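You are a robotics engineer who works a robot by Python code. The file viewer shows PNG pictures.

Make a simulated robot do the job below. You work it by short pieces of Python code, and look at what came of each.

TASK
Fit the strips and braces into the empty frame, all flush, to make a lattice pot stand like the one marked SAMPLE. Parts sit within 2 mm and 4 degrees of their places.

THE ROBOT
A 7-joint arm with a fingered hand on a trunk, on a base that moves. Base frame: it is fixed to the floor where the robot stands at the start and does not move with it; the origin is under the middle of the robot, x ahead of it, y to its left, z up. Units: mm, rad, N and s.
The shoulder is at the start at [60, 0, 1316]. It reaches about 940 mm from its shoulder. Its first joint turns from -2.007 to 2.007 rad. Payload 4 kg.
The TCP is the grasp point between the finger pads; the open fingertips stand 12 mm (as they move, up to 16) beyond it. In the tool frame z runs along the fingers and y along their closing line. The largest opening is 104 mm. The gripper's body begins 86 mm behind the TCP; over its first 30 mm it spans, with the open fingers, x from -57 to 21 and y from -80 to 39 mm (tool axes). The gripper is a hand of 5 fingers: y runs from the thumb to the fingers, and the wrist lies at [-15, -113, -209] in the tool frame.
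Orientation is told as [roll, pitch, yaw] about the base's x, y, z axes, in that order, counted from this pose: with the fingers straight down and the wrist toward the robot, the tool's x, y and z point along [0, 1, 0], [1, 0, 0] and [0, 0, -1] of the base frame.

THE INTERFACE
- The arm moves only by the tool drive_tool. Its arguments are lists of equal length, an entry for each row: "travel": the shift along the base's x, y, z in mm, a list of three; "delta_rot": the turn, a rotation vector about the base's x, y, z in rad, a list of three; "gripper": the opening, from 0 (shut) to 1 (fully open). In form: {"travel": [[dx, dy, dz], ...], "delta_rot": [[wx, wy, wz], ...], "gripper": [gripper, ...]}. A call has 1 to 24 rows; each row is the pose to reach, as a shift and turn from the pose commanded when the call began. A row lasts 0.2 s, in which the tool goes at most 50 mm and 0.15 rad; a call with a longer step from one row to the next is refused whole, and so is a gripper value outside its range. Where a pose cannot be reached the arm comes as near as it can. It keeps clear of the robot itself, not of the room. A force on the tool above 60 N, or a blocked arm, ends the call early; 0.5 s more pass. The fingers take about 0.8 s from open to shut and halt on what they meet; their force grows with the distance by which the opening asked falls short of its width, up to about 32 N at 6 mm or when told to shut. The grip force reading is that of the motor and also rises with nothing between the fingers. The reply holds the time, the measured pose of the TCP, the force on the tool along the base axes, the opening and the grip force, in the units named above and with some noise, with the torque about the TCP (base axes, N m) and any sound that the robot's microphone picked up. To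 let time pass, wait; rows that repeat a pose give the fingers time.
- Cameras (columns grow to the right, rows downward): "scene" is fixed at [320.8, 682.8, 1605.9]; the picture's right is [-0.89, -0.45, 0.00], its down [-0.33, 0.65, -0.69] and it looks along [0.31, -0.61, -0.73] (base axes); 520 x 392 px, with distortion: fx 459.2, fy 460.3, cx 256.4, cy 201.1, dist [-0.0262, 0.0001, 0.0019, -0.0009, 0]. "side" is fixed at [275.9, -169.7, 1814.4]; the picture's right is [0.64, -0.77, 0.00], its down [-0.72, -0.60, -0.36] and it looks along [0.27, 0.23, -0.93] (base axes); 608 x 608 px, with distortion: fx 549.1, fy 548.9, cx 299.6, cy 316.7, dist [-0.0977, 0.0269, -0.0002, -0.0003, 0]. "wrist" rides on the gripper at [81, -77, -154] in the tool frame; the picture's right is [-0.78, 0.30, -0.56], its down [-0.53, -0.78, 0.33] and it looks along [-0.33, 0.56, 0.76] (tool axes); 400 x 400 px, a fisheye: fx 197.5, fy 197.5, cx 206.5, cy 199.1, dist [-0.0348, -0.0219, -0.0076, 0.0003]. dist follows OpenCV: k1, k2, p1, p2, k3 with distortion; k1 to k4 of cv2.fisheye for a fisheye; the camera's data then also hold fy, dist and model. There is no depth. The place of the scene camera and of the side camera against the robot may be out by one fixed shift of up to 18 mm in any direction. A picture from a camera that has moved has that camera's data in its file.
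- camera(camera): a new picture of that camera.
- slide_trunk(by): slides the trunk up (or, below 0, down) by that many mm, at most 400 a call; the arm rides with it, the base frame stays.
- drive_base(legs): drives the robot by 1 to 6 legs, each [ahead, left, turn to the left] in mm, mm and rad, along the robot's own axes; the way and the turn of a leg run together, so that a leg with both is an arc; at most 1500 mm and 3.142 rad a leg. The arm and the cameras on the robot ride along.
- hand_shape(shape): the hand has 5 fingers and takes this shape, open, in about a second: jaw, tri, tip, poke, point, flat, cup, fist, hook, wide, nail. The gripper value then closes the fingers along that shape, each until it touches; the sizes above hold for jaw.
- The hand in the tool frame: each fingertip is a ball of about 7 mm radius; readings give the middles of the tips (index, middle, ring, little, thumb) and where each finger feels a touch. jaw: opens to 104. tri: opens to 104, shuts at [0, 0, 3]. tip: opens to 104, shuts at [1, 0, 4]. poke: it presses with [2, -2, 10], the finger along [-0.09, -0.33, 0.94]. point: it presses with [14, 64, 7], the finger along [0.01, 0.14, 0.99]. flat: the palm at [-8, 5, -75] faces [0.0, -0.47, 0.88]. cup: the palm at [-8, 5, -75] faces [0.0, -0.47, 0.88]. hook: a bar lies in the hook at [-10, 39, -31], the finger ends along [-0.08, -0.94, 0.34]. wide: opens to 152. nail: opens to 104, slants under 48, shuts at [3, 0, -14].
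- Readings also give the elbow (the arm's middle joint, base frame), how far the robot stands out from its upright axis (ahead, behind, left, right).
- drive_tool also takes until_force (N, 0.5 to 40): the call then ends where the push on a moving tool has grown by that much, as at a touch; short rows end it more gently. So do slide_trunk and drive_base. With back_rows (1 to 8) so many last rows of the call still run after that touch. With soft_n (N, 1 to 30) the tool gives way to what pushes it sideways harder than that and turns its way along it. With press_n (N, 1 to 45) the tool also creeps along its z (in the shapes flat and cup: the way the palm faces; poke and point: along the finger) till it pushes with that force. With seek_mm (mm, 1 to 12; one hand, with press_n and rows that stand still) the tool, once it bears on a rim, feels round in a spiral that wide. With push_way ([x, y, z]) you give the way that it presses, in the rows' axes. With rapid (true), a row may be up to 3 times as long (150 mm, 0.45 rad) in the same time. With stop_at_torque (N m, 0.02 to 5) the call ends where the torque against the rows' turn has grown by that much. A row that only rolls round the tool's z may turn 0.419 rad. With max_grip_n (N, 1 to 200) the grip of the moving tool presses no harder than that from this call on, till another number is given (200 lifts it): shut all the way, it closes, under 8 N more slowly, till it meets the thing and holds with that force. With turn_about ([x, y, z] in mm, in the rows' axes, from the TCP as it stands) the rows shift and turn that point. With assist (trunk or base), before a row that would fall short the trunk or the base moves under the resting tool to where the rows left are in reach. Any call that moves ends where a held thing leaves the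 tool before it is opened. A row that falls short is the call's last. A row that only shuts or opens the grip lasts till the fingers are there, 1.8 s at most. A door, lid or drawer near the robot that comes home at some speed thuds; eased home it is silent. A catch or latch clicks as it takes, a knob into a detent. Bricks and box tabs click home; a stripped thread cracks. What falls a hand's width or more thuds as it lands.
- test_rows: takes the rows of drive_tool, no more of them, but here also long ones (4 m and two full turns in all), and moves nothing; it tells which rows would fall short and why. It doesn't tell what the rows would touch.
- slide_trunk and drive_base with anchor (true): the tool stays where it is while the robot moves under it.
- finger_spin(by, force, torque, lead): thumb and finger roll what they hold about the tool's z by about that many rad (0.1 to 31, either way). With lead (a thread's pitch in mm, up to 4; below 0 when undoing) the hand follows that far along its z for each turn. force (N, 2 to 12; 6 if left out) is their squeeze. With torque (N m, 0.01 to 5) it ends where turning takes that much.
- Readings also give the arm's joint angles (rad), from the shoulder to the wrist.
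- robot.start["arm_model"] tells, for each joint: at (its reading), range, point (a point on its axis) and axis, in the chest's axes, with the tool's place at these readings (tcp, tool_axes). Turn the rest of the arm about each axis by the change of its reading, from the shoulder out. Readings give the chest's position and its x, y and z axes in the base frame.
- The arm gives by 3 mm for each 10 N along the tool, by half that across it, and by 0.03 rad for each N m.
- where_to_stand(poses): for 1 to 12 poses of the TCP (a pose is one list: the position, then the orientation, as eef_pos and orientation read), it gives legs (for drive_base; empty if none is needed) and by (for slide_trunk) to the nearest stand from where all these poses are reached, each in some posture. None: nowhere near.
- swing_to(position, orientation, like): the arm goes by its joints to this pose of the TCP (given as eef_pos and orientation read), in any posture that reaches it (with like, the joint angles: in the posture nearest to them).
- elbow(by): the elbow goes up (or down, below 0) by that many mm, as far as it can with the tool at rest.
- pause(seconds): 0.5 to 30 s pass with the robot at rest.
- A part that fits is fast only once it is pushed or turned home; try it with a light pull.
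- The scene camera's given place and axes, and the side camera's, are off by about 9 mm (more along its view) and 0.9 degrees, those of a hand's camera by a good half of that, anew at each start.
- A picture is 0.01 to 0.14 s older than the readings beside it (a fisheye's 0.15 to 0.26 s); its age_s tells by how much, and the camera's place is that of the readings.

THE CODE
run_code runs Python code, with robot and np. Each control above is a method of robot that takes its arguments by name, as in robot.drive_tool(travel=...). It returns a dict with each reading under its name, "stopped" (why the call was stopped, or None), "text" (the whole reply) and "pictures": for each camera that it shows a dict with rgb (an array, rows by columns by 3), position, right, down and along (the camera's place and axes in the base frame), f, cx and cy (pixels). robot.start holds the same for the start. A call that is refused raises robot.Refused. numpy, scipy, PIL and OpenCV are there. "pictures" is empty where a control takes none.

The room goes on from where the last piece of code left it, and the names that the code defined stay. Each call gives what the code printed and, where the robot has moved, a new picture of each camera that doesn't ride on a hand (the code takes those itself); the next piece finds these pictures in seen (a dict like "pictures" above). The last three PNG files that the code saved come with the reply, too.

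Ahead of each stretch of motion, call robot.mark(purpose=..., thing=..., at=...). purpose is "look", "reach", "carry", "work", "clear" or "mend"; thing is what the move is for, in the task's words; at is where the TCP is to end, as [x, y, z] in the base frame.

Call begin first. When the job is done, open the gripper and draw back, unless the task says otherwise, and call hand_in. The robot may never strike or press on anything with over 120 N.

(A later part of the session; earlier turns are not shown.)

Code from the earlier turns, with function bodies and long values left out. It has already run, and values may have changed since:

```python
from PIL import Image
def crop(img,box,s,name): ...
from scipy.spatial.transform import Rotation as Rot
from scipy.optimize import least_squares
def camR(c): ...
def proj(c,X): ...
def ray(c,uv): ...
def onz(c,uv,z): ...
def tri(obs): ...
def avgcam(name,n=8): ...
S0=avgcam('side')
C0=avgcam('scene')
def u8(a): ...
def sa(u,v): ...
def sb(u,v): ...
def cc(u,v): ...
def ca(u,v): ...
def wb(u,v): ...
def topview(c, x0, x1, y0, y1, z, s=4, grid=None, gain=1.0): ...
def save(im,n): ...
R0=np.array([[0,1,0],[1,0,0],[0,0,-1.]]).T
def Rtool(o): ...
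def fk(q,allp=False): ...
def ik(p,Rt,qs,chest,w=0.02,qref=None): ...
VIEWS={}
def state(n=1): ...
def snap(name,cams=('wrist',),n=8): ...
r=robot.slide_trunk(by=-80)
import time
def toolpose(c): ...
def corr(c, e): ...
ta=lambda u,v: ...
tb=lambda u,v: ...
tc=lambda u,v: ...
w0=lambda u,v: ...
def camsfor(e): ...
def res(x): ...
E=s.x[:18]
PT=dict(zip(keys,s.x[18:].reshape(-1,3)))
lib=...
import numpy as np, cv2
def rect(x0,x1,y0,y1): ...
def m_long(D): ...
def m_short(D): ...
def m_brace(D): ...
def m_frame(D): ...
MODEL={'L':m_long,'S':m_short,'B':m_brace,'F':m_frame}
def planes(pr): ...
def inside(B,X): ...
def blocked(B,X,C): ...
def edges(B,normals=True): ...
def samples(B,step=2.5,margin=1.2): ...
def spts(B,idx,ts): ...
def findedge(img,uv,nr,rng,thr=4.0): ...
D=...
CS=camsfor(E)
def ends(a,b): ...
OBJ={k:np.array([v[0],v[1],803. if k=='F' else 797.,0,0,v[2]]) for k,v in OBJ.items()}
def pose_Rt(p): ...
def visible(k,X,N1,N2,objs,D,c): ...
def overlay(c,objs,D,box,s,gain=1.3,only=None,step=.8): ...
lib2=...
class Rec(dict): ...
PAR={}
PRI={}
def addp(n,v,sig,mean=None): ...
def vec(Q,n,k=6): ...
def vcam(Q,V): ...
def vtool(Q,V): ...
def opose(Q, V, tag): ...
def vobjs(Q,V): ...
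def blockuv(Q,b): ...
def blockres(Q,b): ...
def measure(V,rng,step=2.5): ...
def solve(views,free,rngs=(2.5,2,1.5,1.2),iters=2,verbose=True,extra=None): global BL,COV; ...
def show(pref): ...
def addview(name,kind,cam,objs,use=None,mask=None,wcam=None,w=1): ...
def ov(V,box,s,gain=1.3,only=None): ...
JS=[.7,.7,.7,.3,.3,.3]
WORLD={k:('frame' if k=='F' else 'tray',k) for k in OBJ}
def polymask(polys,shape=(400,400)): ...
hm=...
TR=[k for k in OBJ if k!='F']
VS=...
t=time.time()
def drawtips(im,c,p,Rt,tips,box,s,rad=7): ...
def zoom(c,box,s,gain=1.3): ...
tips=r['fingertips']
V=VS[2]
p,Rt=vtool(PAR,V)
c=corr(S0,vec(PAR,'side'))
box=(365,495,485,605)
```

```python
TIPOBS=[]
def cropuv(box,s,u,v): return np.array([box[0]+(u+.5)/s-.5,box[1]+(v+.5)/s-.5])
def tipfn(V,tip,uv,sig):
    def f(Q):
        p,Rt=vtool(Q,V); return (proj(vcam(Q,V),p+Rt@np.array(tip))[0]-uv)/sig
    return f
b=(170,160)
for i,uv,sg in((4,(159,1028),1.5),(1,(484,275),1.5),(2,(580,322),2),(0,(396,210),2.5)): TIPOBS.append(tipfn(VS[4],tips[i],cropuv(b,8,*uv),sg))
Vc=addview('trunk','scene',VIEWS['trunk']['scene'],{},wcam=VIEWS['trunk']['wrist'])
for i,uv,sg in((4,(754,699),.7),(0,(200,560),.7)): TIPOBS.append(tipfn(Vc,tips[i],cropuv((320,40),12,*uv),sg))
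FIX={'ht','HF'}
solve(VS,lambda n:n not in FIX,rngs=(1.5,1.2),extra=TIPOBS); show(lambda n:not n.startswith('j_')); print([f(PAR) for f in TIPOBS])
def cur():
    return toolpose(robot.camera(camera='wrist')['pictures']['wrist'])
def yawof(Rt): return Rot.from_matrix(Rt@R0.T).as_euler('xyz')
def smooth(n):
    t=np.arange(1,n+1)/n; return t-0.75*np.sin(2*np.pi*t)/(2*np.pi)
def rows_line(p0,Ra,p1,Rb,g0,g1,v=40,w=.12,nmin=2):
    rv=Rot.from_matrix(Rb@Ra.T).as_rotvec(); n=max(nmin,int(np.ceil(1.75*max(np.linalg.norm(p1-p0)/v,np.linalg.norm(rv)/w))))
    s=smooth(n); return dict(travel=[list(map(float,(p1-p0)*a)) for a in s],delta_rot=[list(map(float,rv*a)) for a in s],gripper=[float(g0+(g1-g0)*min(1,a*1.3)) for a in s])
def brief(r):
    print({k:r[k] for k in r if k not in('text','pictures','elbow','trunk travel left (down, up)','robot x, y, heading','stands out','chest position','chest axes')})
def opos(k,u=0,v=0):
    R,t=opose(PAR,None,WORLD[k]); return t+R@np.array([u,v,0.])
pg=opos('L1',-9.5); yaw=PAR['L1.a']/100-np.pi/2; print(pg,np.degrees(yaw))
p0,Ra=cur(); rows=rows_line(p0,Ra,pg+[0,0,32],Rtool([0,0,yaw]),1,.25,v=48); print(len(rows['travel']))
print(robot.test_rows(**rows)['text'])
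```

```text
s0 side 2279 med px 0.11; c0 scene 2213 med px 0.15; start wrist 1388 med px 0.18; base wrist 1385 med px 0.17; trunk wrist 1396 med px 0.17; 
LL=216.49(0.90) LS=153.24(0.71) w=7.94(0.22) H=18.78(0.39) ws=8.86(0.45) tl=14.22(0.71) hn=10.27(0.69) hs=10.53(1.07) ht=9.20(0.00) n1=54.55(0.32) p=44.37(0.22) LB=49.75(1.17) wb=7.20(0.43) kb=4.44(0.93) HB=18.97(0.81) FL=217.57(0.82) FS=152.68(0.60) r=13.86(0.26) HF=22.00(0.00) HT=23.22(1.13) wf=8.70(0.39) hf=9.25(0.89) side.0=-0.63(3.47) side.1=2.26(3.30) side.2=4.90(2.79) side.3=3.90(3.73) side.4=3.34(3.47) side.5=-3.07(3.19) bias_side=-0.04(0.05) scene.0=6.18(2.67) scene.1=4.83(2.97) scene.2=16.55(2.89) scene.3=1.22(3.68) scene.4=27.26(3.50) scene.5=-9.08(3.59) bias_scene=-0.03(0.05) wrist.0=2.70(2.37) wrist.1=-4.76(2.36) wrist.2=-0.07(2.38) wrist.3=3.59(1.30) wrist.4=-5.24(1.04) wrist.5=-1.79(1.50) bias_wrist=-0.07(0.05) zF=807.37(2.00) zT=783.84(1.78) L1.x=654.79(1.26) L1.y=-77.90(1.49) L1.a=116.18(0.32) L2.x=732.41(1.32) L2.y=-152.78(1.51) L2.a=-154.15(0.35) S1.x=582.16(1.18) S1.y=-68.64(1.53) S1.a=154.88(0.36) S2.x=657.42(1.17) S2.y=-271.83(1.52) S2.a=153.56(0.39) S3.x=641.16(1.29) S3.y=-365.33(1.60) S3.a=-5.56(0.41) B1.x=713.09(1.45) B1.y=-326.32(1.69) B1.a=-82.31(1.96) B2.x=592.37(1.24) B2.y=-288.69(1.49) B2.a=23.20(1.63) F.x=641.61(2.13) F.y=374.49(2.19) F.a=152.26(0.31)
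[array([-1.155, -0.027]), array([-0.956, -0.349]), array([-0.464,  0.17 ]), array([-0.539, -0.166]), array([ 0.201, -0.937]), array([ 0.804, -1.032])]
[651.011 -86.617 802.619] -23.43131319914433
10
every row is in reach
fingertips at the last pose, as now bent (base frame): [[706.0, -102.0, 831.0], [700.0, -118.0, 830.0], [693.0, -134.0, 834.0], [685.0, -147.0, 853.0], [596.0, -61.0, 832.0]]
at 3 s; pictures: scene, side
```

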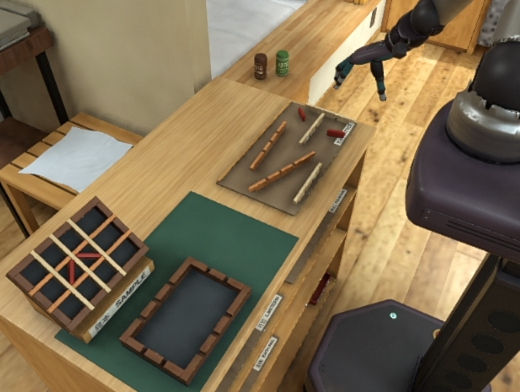

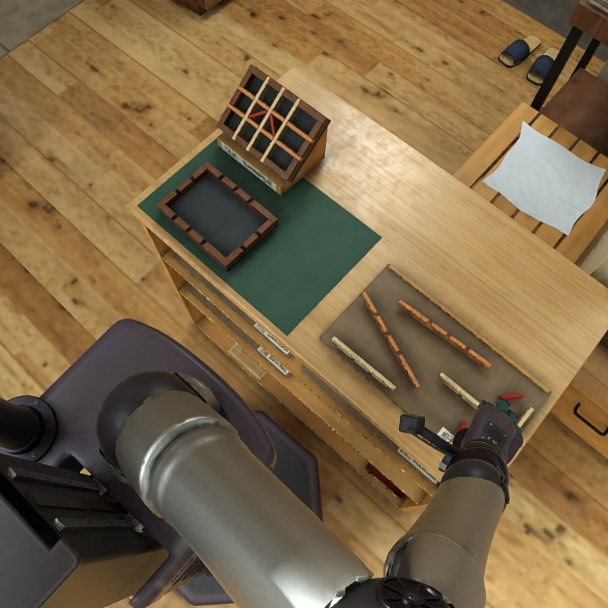

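```python
robot.mark(purpose='reach',thing='long strip',at=[float(x) for x in pg+[0,0,-3]])
r=robot.hand_shape(shape='tri'); brief(r)
snap('tri_open',('wrist',),8); VIEWS['tri_open']['r']=r
p0,Ra=cur(); CMD=(pg+[0,0,32],Rtool([0,0,yaw]))
rows=rows_line(p0,Ra,*CMD,1,.25,v=48)
r=robot.drive_tool(**rows); brief(r)
v=snap('hL1',('wrist','side','scene'),12); v['r']=r
p,Rt=toolpose(v['wrist']); print(p-CMD[0],yawof(Rt)-yawof(CMD[1]))
V=addview('hL1','wrist',v['wrist'],WORLD,use=TR)
box=(60,80,300,320);save(drawtips(ov(V,box,5),vcam(PAR,V),p,Rt,r['fingertips'],box,5),'a.png')
c=corr(v['scene'],vec(PAR,'scene'));box=(235,105,345,205);save(drawtips(overlay(c,vobjs(PAR,V),PAR,box,10),c,p,Rt,r['fingertips'],box,10),'b.png')
```

```text
{'stopped': None, 'time_s': 4.3, 'eef_pos': [544.2, -276.9, 954.0], 'orientation': [0.001, 0.001, -0.005], 'wrist_force': [1.1, 0.0, -0.3], 'ft_torque': [-0.03, 0.0, 0.01], 'gripper_width': 102.1, 'grip_force': 0.0, 'shape': 'tri', 'fingertips': [[8.8, 57.6, 3.2], [-9.2, 59.1, 3.8], [-24.4, -8.8, -50.0], [-37.0, -8.4, -55.4], [0.2, -59.2, 2.2]], 'joint angles': [1.583, 0.878, 0.628, 2.047, 1.061, 0.147, -2.248]}
{'stopped': None, 'time_s': 7.3, 'eef_pos': [650.8, -86.3, 833.1], 'orientation': [-0.005, 0.0, -0.407], 'wrist_force': [-0.4, 0.7, 0.5], 'ft_torque': [-0.03, 0.01, 0.02], 'gripper_width': 24.2, 'grip_force': 0.0, 'shape': 'tri', 'fingertips': [[8.3, 18.6, 4.1], [-8.2, 19.5, 4.3], [-24.9, -7.3, -55.9], [-35.3, -8.2, -62.0], [0.2, -21.0, 2.6]], 'joint angles': [1.374, 1.878, 1.072, 2.084, 0.375, -1.187, -1.669], "joints allow a turn about the tool's z of": [0.175, -4.014]}
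[-0.749 -0.638 -0.149] [-0.004 -0.001  0.002]
at 7 s; pictures: scene, side, a.png, b.png
```

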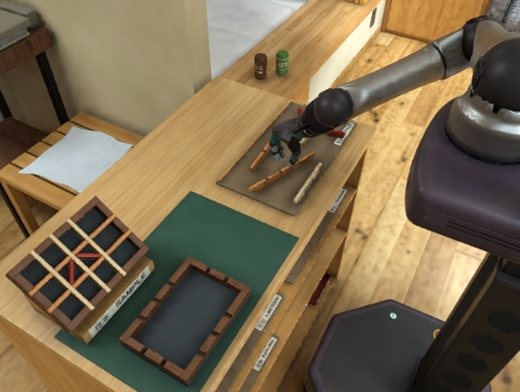

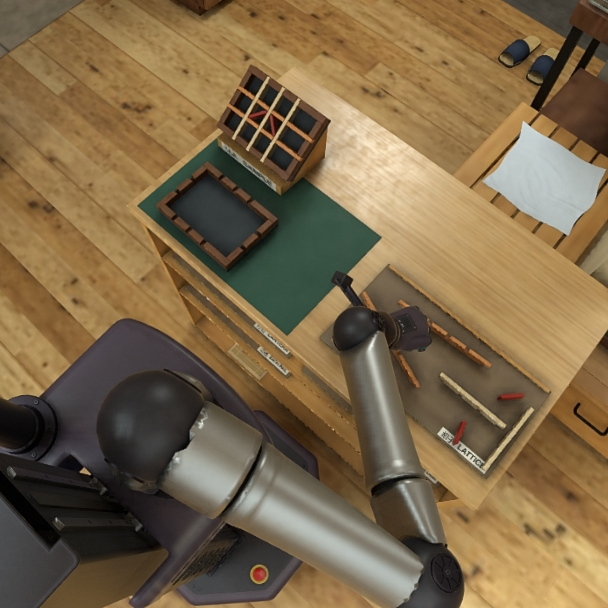

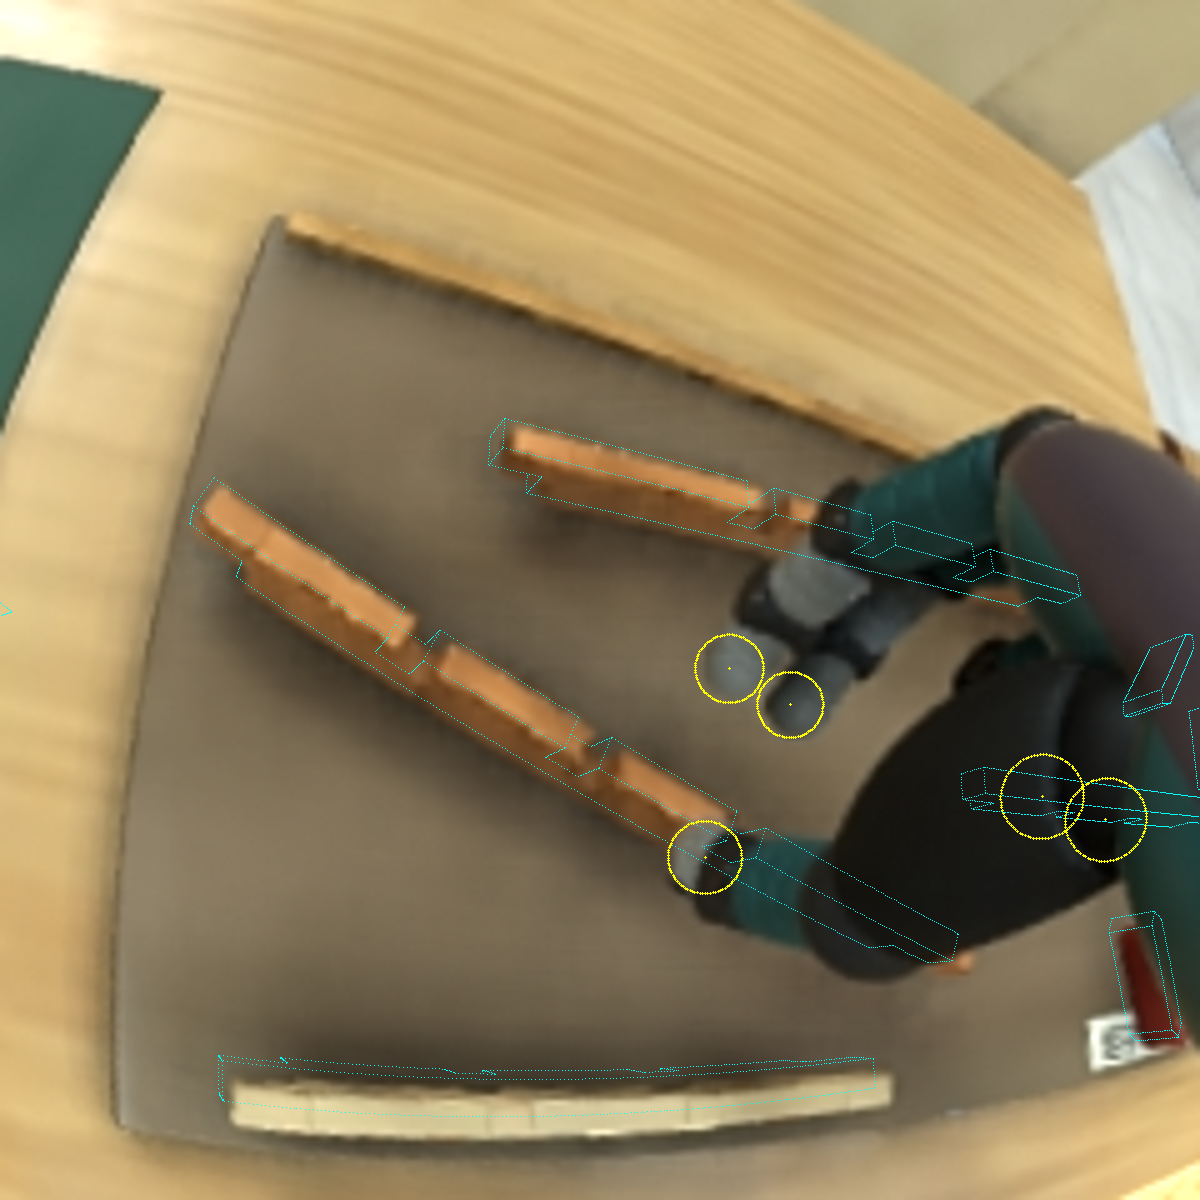

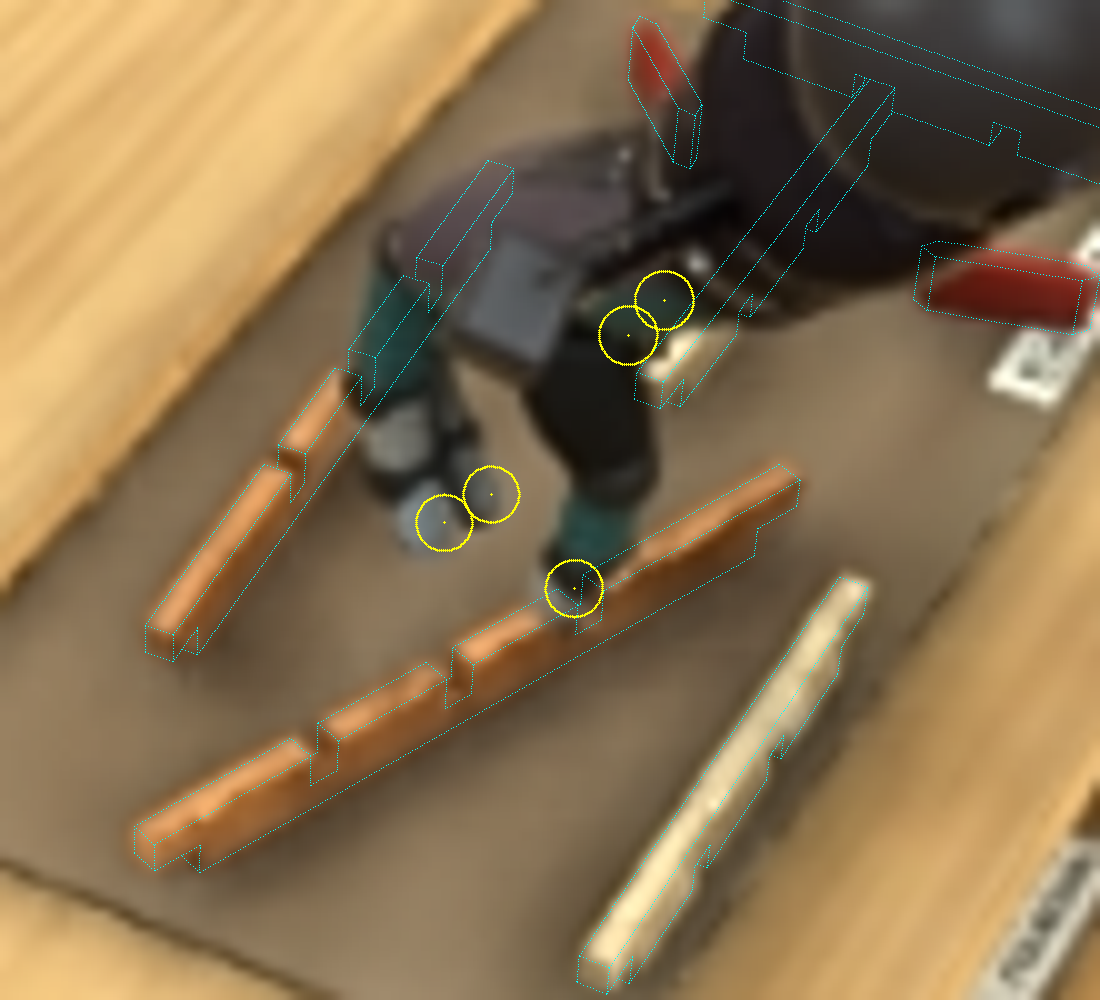

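```python
from scipy.ndimage import binary_dilation, binary_opening, label as cclabel, binary_fill_holes
REG=polymask([[(190,190),(235,160),(280,150),(400,200),(400,400),(290,400),(270,280),(215,300),(175,305),(175,275),(188,240)]])
def handmask(c,dil=3):
    a=c['rgb']; wood=((a[...,0]-a[...,2])>0.2*a[...,0]+3)&(a[...,0]>35)
    m=REG&~wood; m=binary_opening(m,iterations=1); l,n=cclabel(m); keep=np.zeros_like(m)
    for i in range(1,n+1):
        if (l==i).sum()>300: keep|=l==i
    return binary_dilation(binary_fill_holes(keep),iterations=dil)
V['mask']=handmask(V['cam']); V['use']=['L1','L2','S1']
for i in range(6): PRI[f'j_hL1.{i}']=(0,[20,20,20,8,8,8][i])
box=(60,80,300,320)
man=[('L1',(108,0,0),(217,495)),('L2',(-108,0,0),(513,437)),('S1',(76.6,0,0),(233,1108)),('S1',(-76.6,0,0),(891,1092)),('L1',(5.8,0,0),(622,758))]
def manfn(V,man,box,s):
    def f(Q):
        c=vcam(Q,V);o=[]
        for k,X,uv in man:
            R,t=opose(Q,V,V['objs'][k]);o+=list(proj(c,t+R@np.array(X))[0]-cropuv(box,s,*uv))
        return np.array(o)
    return f
def initfit(fn,names):
    def g(x):
        Q=dict(PAR);Q.update(zip(names,x));return np.r_[fn(Q),[(Q[n]-PRI[n][0])/PRI[n][1] for n in names]]
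    s=least_squares(g,[PAR[n] for n in names]);PAR.update(zip(names,s.x));return s.fun
print(initfit(manfn(V,man,box,5),[f'j_hL1.{i}' for i in range(6)]))
solve([V],lambda n:n.startswith('j_hL1')); show(lambda n:n.startswith('j_hL1'))
im=drawtips(ov(V,box,5),vcam(PAR,V),*vtool(PAR,V),r['fingertips'],box,5)
mm=np.array(Image.fromarray(V['mask'][80:320,60:300]).resize((1200,1200)));im[mm]=im[mm]//2+np.array([0,0,60],np.uint8);save(im,'a.png')
box=(185,170,250,275);save(drawtips(zoom(V['cam'],box,11,1.6),vcam(PAR,V),*vtool(PAR,V),r['fingertips'],box,11),'b.png')
```

```text
[-1.208  0.191  1.023  0.048 -0.129 -0.854  0.306 -0.901  0.039  1.273 -0.354 -0.333  0.149  0.271  0.317 -0.811]
hL1 wrist 529 med px 0.19; 
j_hL1.0=-5.21(4.09) j_hL1.1=-6.52(4.31) j_hL1.2=1.36(1.73) j_hL1.3=2.59(0.88) j_hL1.4=2.35(0.83) j_hL1.5=-5.47(0.52)
at 7 s; pictures: a.png, b.png
```

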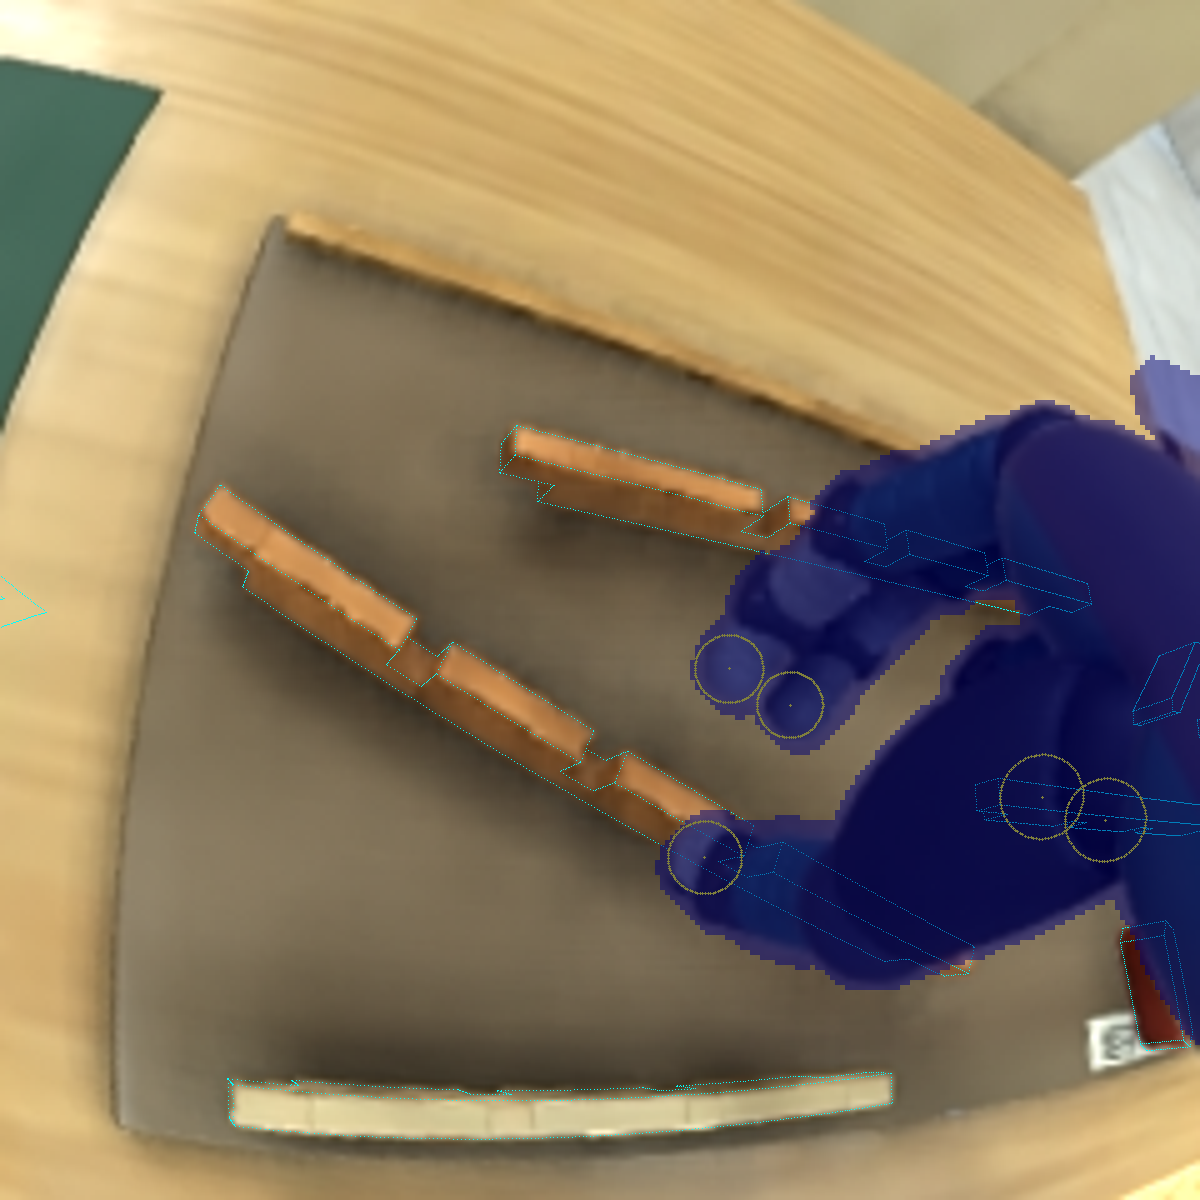

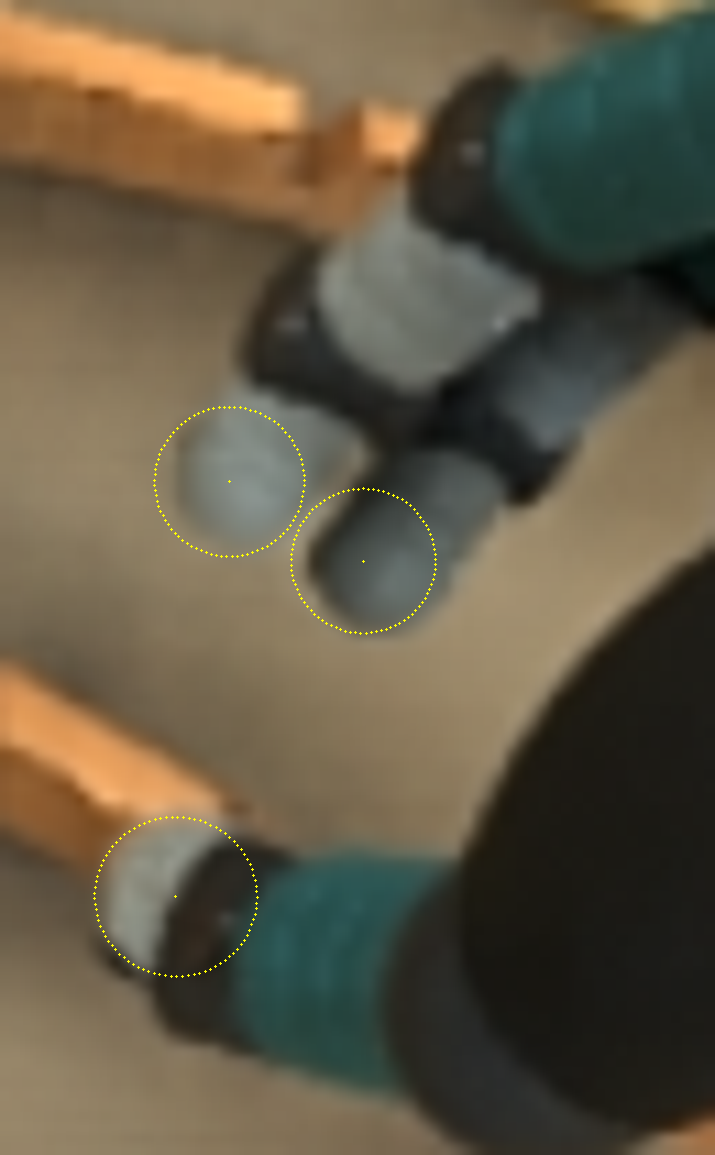

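```python
VhL1=V; tp=r['fingertips']
for i,uv,sg in((0,(246,473),.7),(1,(383,562),.7),(4,(188,884),1.0)): TIPOBS.append(tipfn(V,tp[i],cropuv((185,170),11,*uv),sg))
Vc=addview('hL1','scene',VIEWS['hL1']['scene'],{},wcam=VIEWS['hL1']['wrist'])
for i,uv,sg in((0,(426,521),.4),(4,(562,584),.8)): TIPOBS.append(tipfn(Vc,tp[i],cropuv((235,105),10,*uv),sg))
VS.append(V)
def setj(n,a,b):
    for i in range(6): PRI[f'j_{n}.{i}']=(0,a if i<3 else b)
for a,b,st in ((1,.5,1),(1,.5,6),(3,1.5,2)):
    setj('hL1',a,b);setj('start',a*st,b*st)
    solve(VS,lambda n:n not in FIX,rngs=(1.5,1.2),extra=TIPOBS); show(lambda n:n[:2] not in('S2','S3','B1','B2') and 'bias' not in n); print(np.round([f(PAR) for f in TIPOBS],1).tolist())
    p,Rt=vtool(PAR,V); print('strip grip point in tool',Rt.T@(opos('L1',-9.5)-p),'yaw err',PAR['L1.a']/100-np.pi/2-yawof(Rt)[2]);print()
```

```text
s0 side 2256 med px 0.12; c0 scene 2197 med px 0.14; start wrist 1369 med px 0.19; base wrist 1376 med px 0.18; trunk wrist 1379 med px 0.17; hL1 wrist 518 med px 0.18; 
LL=214.57(0.67) LS=151.55(0.60) w=7.90(0.17) H=18.60(0.33) ws=8.91(0.35) tl=14.14(0.65) hn=10.09(0.57) hs=10.41(1.05) ht=9.20(0.00) n1=54.04(0.27) p=43.97(0.18) LB=49.37(1.17) wb=7.07(0.42) kb=4.52(0.93) HB=18.72(0.79) FL=215.77(0.69) FS=151.36(0.52) r=13.79(0.24) HF=22.00(0.00) HT=22.99(1.12) wf=8.60(0.38) hf=9.22(0.87) side.0=-3.35(3.26) side.1=3.72(3.19) side.2=8.43(2.52) side.3=2.62(3.60) side.4=2.01(3.32) side.5=-11.31(2.80) scene.0=6.76(2.59) scene.1=6.52(2.85) scene.2=19.54(2.57) scene.3=-1.16(3.41) scene.4=19.76(2.83) scene.5=-12.31(3.37) wrist.0=-2.72(1.97) wrist.1=-2.94(1.91) wrist.2=1.48(1.98) wrist.3=3.88(0.83) wrist.4=-6.90(0.85) wrist.5=-0.61(1.21) zF=810.62(1.53) zT=788.07(1.22) L1.x=651.02(0.73) L1.y=-77.04(0.97) L1.a=116.39(0.27) L2.x=728.01(0.77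) L2.y=-150.72(0.93) L2.a=-153.90(0.32) S1.x=578.94(0.72) S1.y=-68.25(1.05) S1.a=155.36(0.27) F.x=636.77(1.51) F.y=371.09(1.60) F.a=152.61(0.28) j_start.0=-0.17(0.86) j_start.1=-1.29(0.81) j_start.2=-0.13(0.85) j_start.3=0.68(0.44) j_start.4=-0.08(0.44) j_start.5=0.33(0.45) j_base.0=-0.52(0.60) j_base.1=1.48(0.59) j_base.2=-0.10(0.63) j_base.3=-0.67(0.26) j_base.4=-0.21(0.26) j_base.5=-0.16(0.27) j_trunk.0=0.42(0.61) j_trunk.1=-0.85(0.60) j_trunk.2=-0.00(0.61) j_trunk.3=0.18(0.25) j_trunk.4=0.19(0.26) j_trunk.5=0.34(0.26) j_hL1.0=0.23(0.96) j_hL1.1=-0.31(0.96) j_hL1.2=0.45(0.90) j_hL1.3=0.70(0.44) j_hL1.4=0.10(0.44) j_hL1.5=-0.78(0.43)
[[-0.0, -0.3], [0.0, -0.5], [0.3, 0.1], [0.1, -0.3], [-0.3, -0.8], [-0.1, -1.1], [0.2, 0.4], [-0.2, -0.7], [0.6, 0.6], [0.7, 1.5], [-0.4, 1.2]]
strip grip point in tool [-0.179 -4.041 26.998] yaw err -0.0002536313506568133

s0 side 2258 med px 0.12; c0 scene 2199 med px 0.15; start wrist 1370 med px 0.18; base wrist 1379 med px 0.17; trunk wrist 1381 med px 0.17; hL1 wrist 516 med px 0.18; 
LL=214.14(0.69) LS=151.21(0.61) w=7.88(0.17) H=18.58(0.33) ws=8.88(0.35) tl=14.14(0.65) hn=10.14(0.57) hs=10.37(1.05) ht=9.20(0.00) n1=53.94(0.27) p=43.89(0.18) LB=49.32(1.17) wb=7.03(0.42) kb=4.54(0.93) HB=18.71(0.79) FL=215.43(0.71) FS=151.07(0.53) r=13.78(0.24) HF=22.00(0.00) HT=22.96(1.11) wf=8.58(0.38) hf=9.23(0.87) side.0=-3.09(3.28) side.1=4.72(3.22) side.2=8.49(2.75) side.3=4.07(3.65) side.4=1.23(3.34) side.5=-13.08(2.89) scene.0=7.15(2.60) scene.1=6.23(2.97) scene.2=20.15(2.70) scene.3=-0.37(3.59) scene.4=17.97(2.92) scene.5=-13.24(3.40) wrist.0=-1.98(2.33) wrist.1=-1.25(2.11) wrist.2=2.04(2.22) wrist.3=3.45(0.86) wrist.4=-6.39(0.90) wrist.5=-0.40(1.22) zF=810.73(1.54) zT=788.31(1.23) L1.x=650.83(0.73) L1.y=-77.32(0.98) L1.a=116.43(0.29) L2.x=727.60(0.79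) L2.y=-150.79(0.94) L2.a=-153.88(0.34) S1.x=578.93(0.73) S1.y=-68.58(1.07) S1.a=155.41(0.30) F.x=636.55(1.62) F.y=369.98(1.66) F.a=152.63(0.30) j_start.0=-1.40(3.01) j_start.1=-0.81(3.19) j_start.2=0.78(2.68) j_start.3=2.65(1.33) j_start.4=-0.14(2.04) j_start.5=-0.13(1.64) j_base.0=-0.50(0.62) j_base.1=1.17(0.61) j_base.2=-0.12(0.63) j_base.3=-0.53(0.27) j_base.4=-0.21(0.27) j_base.5=-0.14(0.28) j_trunk.0=0.45(0.62) j_trunk.1=-1.13(0.61) j_trunk.2=0.01(0.62) j_trunk.3=0.31(0.26) j_trunk.4=0.20(0.26) j_trunk.5=0.39(0.27) j_hL1.0=0.04(0.97) j_hL1.1=-0.22(0.96) j_hL1.2=0.35(0.91) j_hL1.3=0.54(0.45) j_hL1.4=-0.03(0.45) j_hL1.5=-0.65(0.44)
[[-0.2, -0.2], [0.1, -0.5], [0.3, 0.1], [0.1, -0.3], [-0.3, -0.8], [-0.1, -1.3], [0.2, 0.4], [-0.2, -0.7], [0.5, 0.7], [0.6, 1.5], [-0.4, 1.2]]
strip grip point in tool [-0.281 -3.99  26.933] yaw err 0.00029491481759835736

s0 side 2260 med px 0.11; c0 scene 2202 med px 0.15; start wrist 1373 med px 0.18; base wrist 1377 med px 0.17; trunk wrist 1381 med px 0.16; hL1 wrist 519 med px 0.19; 
LL=215.11(0.83) LS=152.00(0.69) w=7.85(0.17) H=18.71(0.34) ws=8.93(0.35) tl=14.18(0.65) hn=10.16(0.57) hs=10.46(1.06) ht=9.20(0.00) n1=54.22(0.30) p=44.10(0.21) LB=49.53(1.17) wb=7.10(0.43) kb=4.51(0.93) HB=18.90(0.79) FL=216.39(0.84) FS=151.74(0.62) r=13.78(0.24) HF=22.00(0.00) HT=23.11(1.12) wf=8.65(0.38) hf=9.18(0.87) side.0=-2.13(3.38) side.1=3.80(3.34) side.2=6.20(3.20) side.3=4.21(3.71) side.4=1.95(3.37) side.5=-9.59(3.27) scene.0=6.93(2.61) scene.1=4.63(3.14) scene.2=18.45(3.11) scene.3=1.42(4.00) scene.4=22.44(3.51) scene.5=-11.85(3.55) wrist.0=0.93(2.70) wrist.1=-3.59(2.51) wrist.2=0.54(2.73) wrist.3=3.91(0.92) wrist.4=-6.02(0.91) wrist.5=-0.30(1.26) zF=808.46(1.75) zT=785.75(1.55) L1.x=652.55(1.11) L1.y=-77.66(1.13) L1.a=116.21(0.35) L2.x=729.57(1.19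) L2.y=-151.71(1.13) L2.a=-154.05(0.39) S1.x=580.35(1.04) S1.y=-68.67(1.17) S1.a=155.14(0.37) F.x=639.16(2.22) F.y=371.95(2.11) F.a=152.40(0.35) j_start.0=-0.91(3.04) j_start.1=-0.64(3.20) j_start.2=1.06(2.68) j_start.3=1.94(1.38) j_start.4=0.03(2.05) j_start.5=-0.15(1.66) j_base.0=-0.52(0.62) j_base.1=1.00(0.62) j_base.2=-0.06(0.64) j_base.3=-0.45(0.27) j_base.4=-0.21(0.27) j_base.5=-0.12(0.28) j_trunk.0=0.43(0.62) j_trunk.1=-1.00(0.62) j_trunk.2=-0.07(0.63) j_trunk.3=0.35(0.26) j_trunk.4=0.18(0.27) j_trunk.5=0.23(0.28) j_hL1.0=-0.20(2.52) j_hL1.1=-1.04(2.52) j_hL1.2=1.51(1.81) j_hL1.3=1.89(0.91) j_hL1.4=0.18(0.95) j_hL1.5=-2.42(0.82)
[[-0.1, -0.2], [-0.0, -0.6], [0.2, -0.0], [0.0, -0.4], [-0.1, -1.2], [0.3, -1.5], [-0.0, 0.3], [-0.4, -0.9], [0.5, 0.7], [0.5, 1.6], [-0.5, 1.2]]
strip grip point in tool [-0.743 -3.703 27.652] yaw err -0.0031436739543169168
at 7 s; pictures: none, as the robot has not moved
```

```python
setj('hL1',1.5,.8);setj('start',3,1.5)
solve(VS,lambda n:n not in FIX,rngs=(1.2,),extra=TIPOBS)
p,Rt=vtool(PAR,V); Xg=opos('L1',-9.5); Rg=Rtool([0,0,PAR['L1.a']/100-np.pi/2]); tgt=Xg-Rg@np.array([0,-.3,-3.5]); print(tgt-p)
G=.25
def go(dp,drv=(0,0,0),g=None,n=None,v=40,w=.12,**kw):
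    global G
    g=G if g is None else g; dp=np.array(dp,float);drv=np.array(drv,float)
    n=n or max(2,int(np.ceil(1.75*max(np.linalg.norm(dp)/v,np.linalg.norm(drv)/w)))); s=smooth(n)
    r=robot.drive_tool(travel=[list(map(float,dp*a)) for a in s],delta_rot=[list(map(float,drv*a)) for a in s],gripper=[float(G+(g-G)*a) for a in s],**kw); G=g; return r
def rverr(Rg,Rt): return Rot.from_matrix(Rg@Rt.T).as_rotvec()
r=go(tgt-p,rverr(Rg,Rt),g=.19,n=5); brief(r)
v=snap('gL1',('wrist','scene'),12); v['r']=r
V=addview('gL1','wrist',v['wrist'],WORLD,use=['L1','L2','S1'],mask=handmask(v['wrist'])); setj('gL1',1.5,.8)
for i in range(6): PAR[f'j_gL1.{i}']=PAR[f'j_hL1.{i}']
solve([V],lambda n:n.startswith('j_gL1')); show(lambda n:n.startswith('j_gL1') or n.startswith('j_hL1'))
p,Rt=vtool(PAR,V); print('grip point in tool',Rt.T@(opos('L1',-9.5)-p),yawof(Rt)-yawof(Rg))
box=(70,120,290,300);save(drawtips(ov(V,box,5.5),vcam(PAR,V),p,Rt,r['fingertips'],box,5.5),'a.png')
c=corr(v['scene'],vec(PAR,'scene'));box=(245,125,335,200);save(drawtips(zoom(c,box,12),c,p,Rt,r['fingertips'],box,12),'b.png')
box=(175,180,245,265);save(zoom(V['cam'],box,12,1.5),'c.png')
```

```text
s0 side 2266 med px 0.11; c0 scene 2211 med px 0.15; start wrist 1379 med px 0.19; base wrist 1385 med px 0.17; trunk wrist 1391 med px 0.17; hL1 wrist 519 med px 0.19; 
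[ -3.48    0.879 -30.756]
{'stopped': None, 'time_s': 8.8, 'eef_pos': [647.8, -85.6, 804.9], 'orientation': [0.008, 0.003, -0.407], 'wrist_force': [0.8, 1.0, 0.2], 'ft_torque': [0.01, -0.03, -0.02], 'gripper_width': 19.5, 'grip_force': 0.0, 'shape': 'tri', 'fingertips': [[9.1, 16.6, 4.3], [-9.1, 16.9, 3.8], [-25.1, -7.3, -56.0], [-35.3, -8.2, -62.0], [-0.4, -17.5, 3.6]], 'joint angles': [1.386, 1.925, 1.012, 2.039, 0.305, -1.138, -1.648], "joints allow a turn about the tool's z of": [0.0, -4.014]}
gL1 wrist 513 med px 0.20; 
j_hL1.0=0.13(0.00) j_hL1.1=-0.45(0.00) j_hL1.2=0.70(0.00) j_hL1.3=1.11(0.00) j_hL1.4=0.04(0.00) j_hL1.5=-1.40(0.00) j_gL1.0=0.26(1.28) j_gL1.1=-0.62(1.32) j_gL1.2=1.32(1.00) j_gL1.3=0.70(0.24) j_gL1.4=0.85(0.27) j_gL1.5=-0.32(0.22)
grip point in tool [-0.299  0.692 -1.139] [0.008 0.002 0.001]
at 9 s; pictures: scene, side, a.png, b.png, c.png
```

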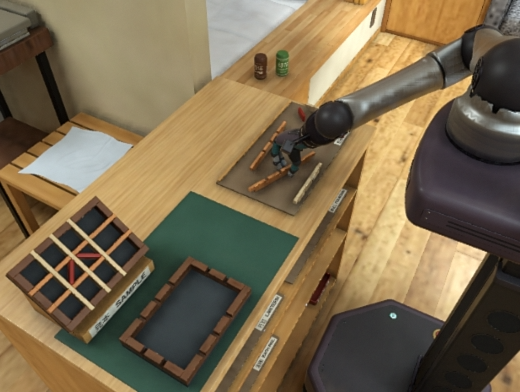

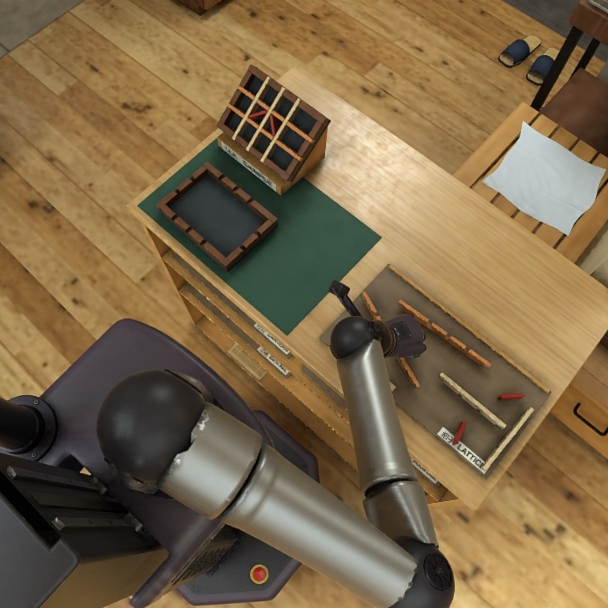

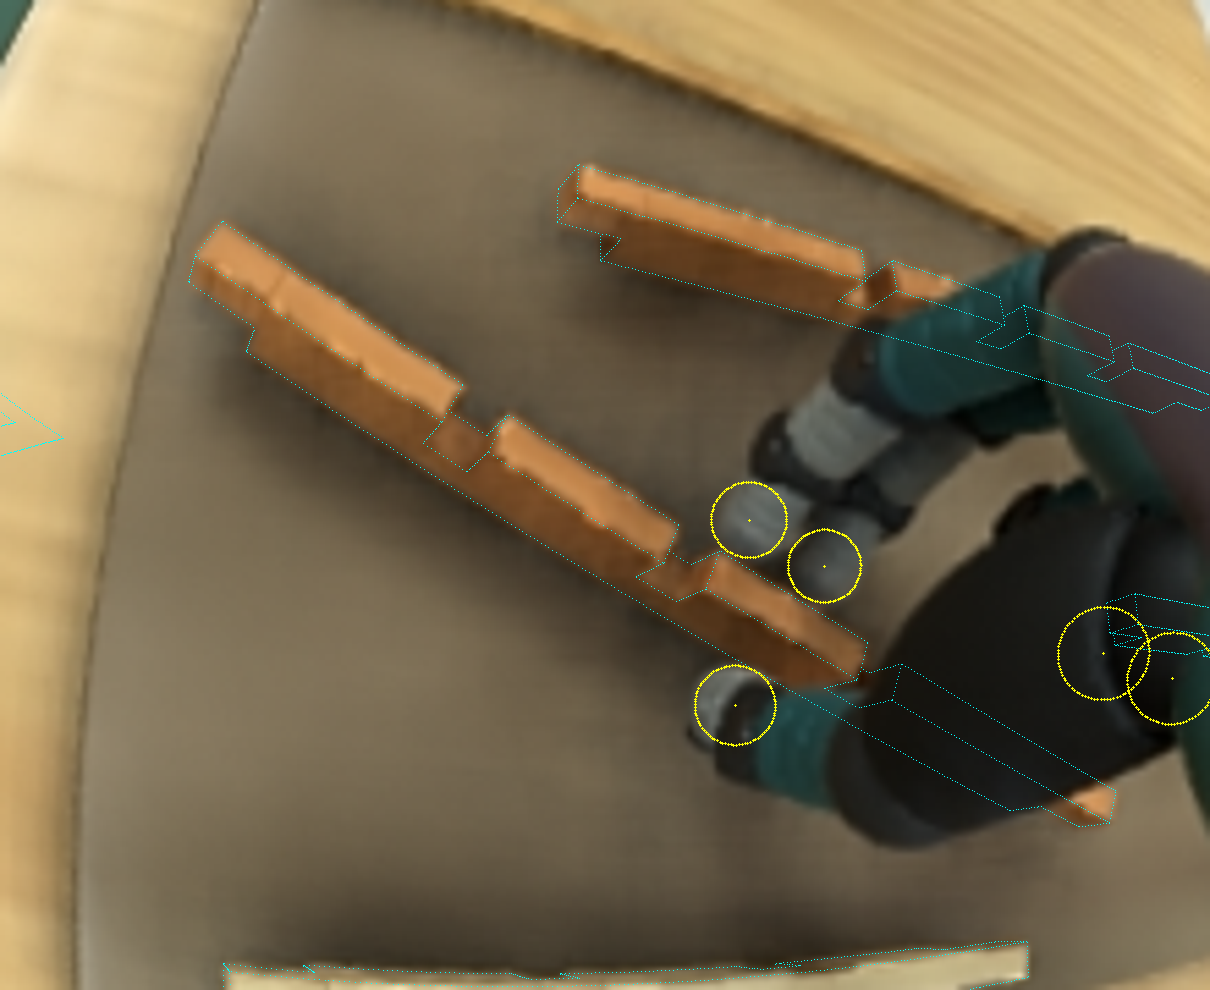

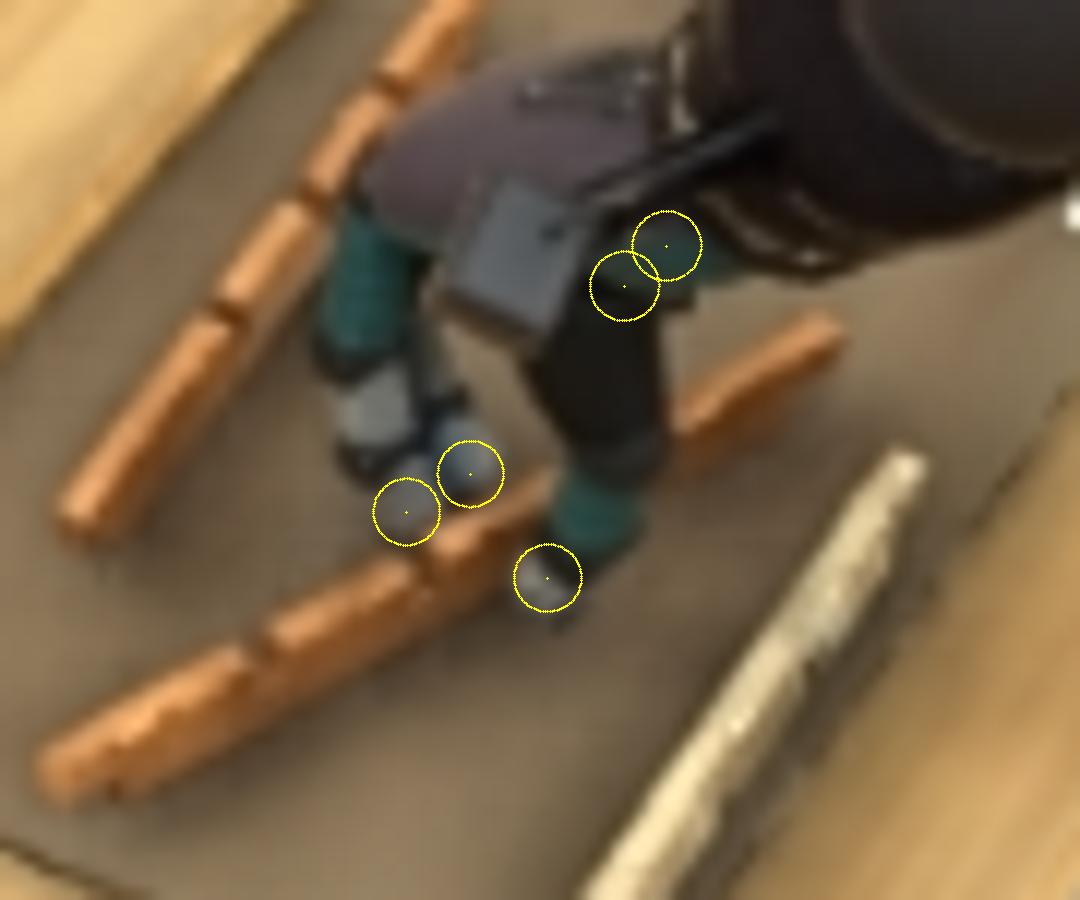

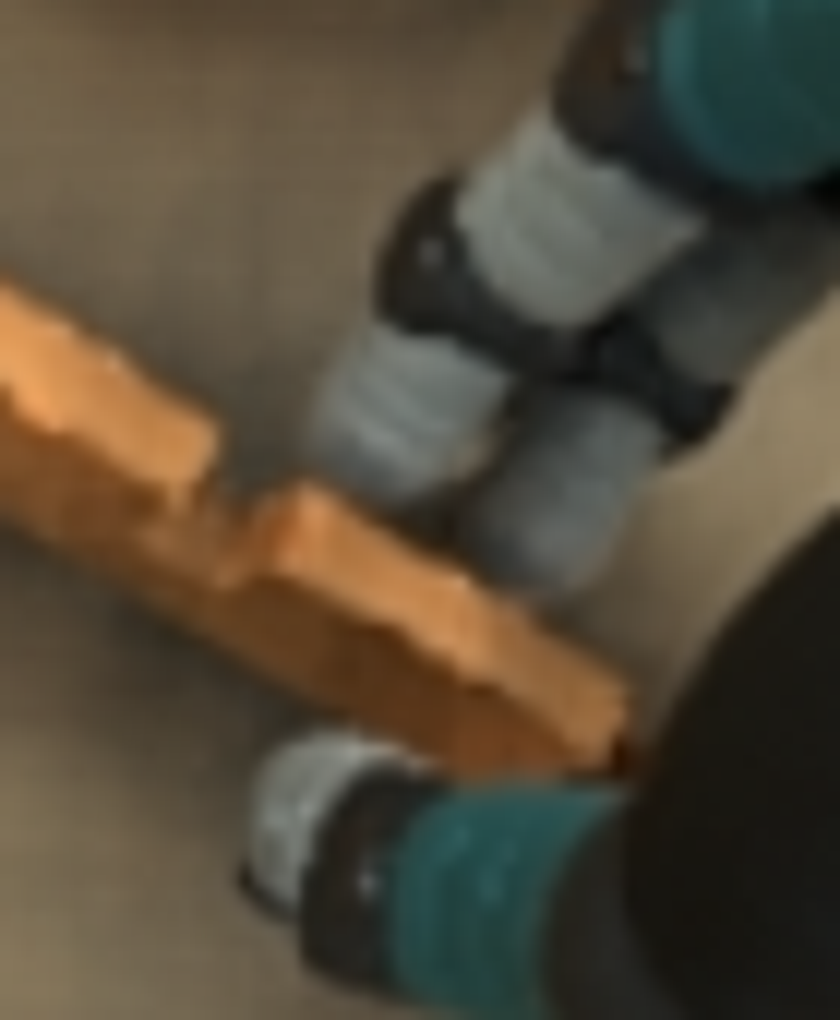

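```python
VS.append(V)
dp=Rt@np.array([0,.8,2.0]); dpl=list(map(float,dp)); z3=[0,0,0]
r=robot.drive_tool(travel=[dpl]*4,delta_rot=[z3]*4,gripper=[.15,.11,0,0],max_grip_n=14); G=0; brief(r)
v=snap('cL1',('wrist',),12); v['r']=r
V=addview('cL1','wrist',v['wrist'],WORLD,use=['L2','S1'],mask=handmask(v['wrist'])); setj('cL1',1.5,.8)
for i in range(6): PAR[f'j_cL1.{i}']=PAR[f'j_gL1.{i}']
solve([V],lambda n:n.startswith('j_cL1')); show(lambda n:n.startswith('j_cL1'))
p,Rt=vtool(PAR,V); print('grip point in tool',Rt.T@(opos('L1',-9.5)-p),yawof(Rt)-yawof(Rg))
box=(70,120,290,300);save(drawtips(ov(V,box,5.5),vcam(PAR,V),p,Rt,r['fingertips'],box,5.5),'a.png')
```

```text
{'stopped': None, 'time_s': 10.3, 'eef_pos': [648.1, -86.1, 802.3], 'orientation': [0.008, 0.003, -0.407], 'wrist_force': [0.0, -0.2, 0.3], 'mean force': [0.18, 0.02, 0.03], 'ft_torque': [0.0, 0.02, 0.01], 'gripper_width': 11.6, 'grip_force': 13.7, 'shape': 'tri', 'fingertips': [[8.5, 11.4, 2.7], [-9.3, 11.1, 2.3], [-24.2, -7.0, -62.9], [-36.2, -6.8, -67.7], [0.6, -7.6, 1.5]], 'touch': [[8.0, 6.1, 2.4], [-9.4, 6.7, 2.2], None, None, [-0.3, -1.4, 2.2]], 'joint angles': [1.386, 1.927, 1.011, 2.033, 0.304, -1.134, -1.646], "joints allow a turn about the tool's z of": [0.0, -4.014]}
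cL1 wrist 326 med px 0.20; 
j_cL1.0=0.46(1.38) j_cL1.1=-0.06(1.37) j_cL1.2=0.31(1.12) j_cL1.3=0.67(0.26) j_cL1.4=0.14(0.36) j_cL1.5=-1.22(0.26)
grip point in tool [-0.237 -0.18  -3.897] [0.009 0.001 0.001]
at 10 s; pictures: scene, side, a.png
```

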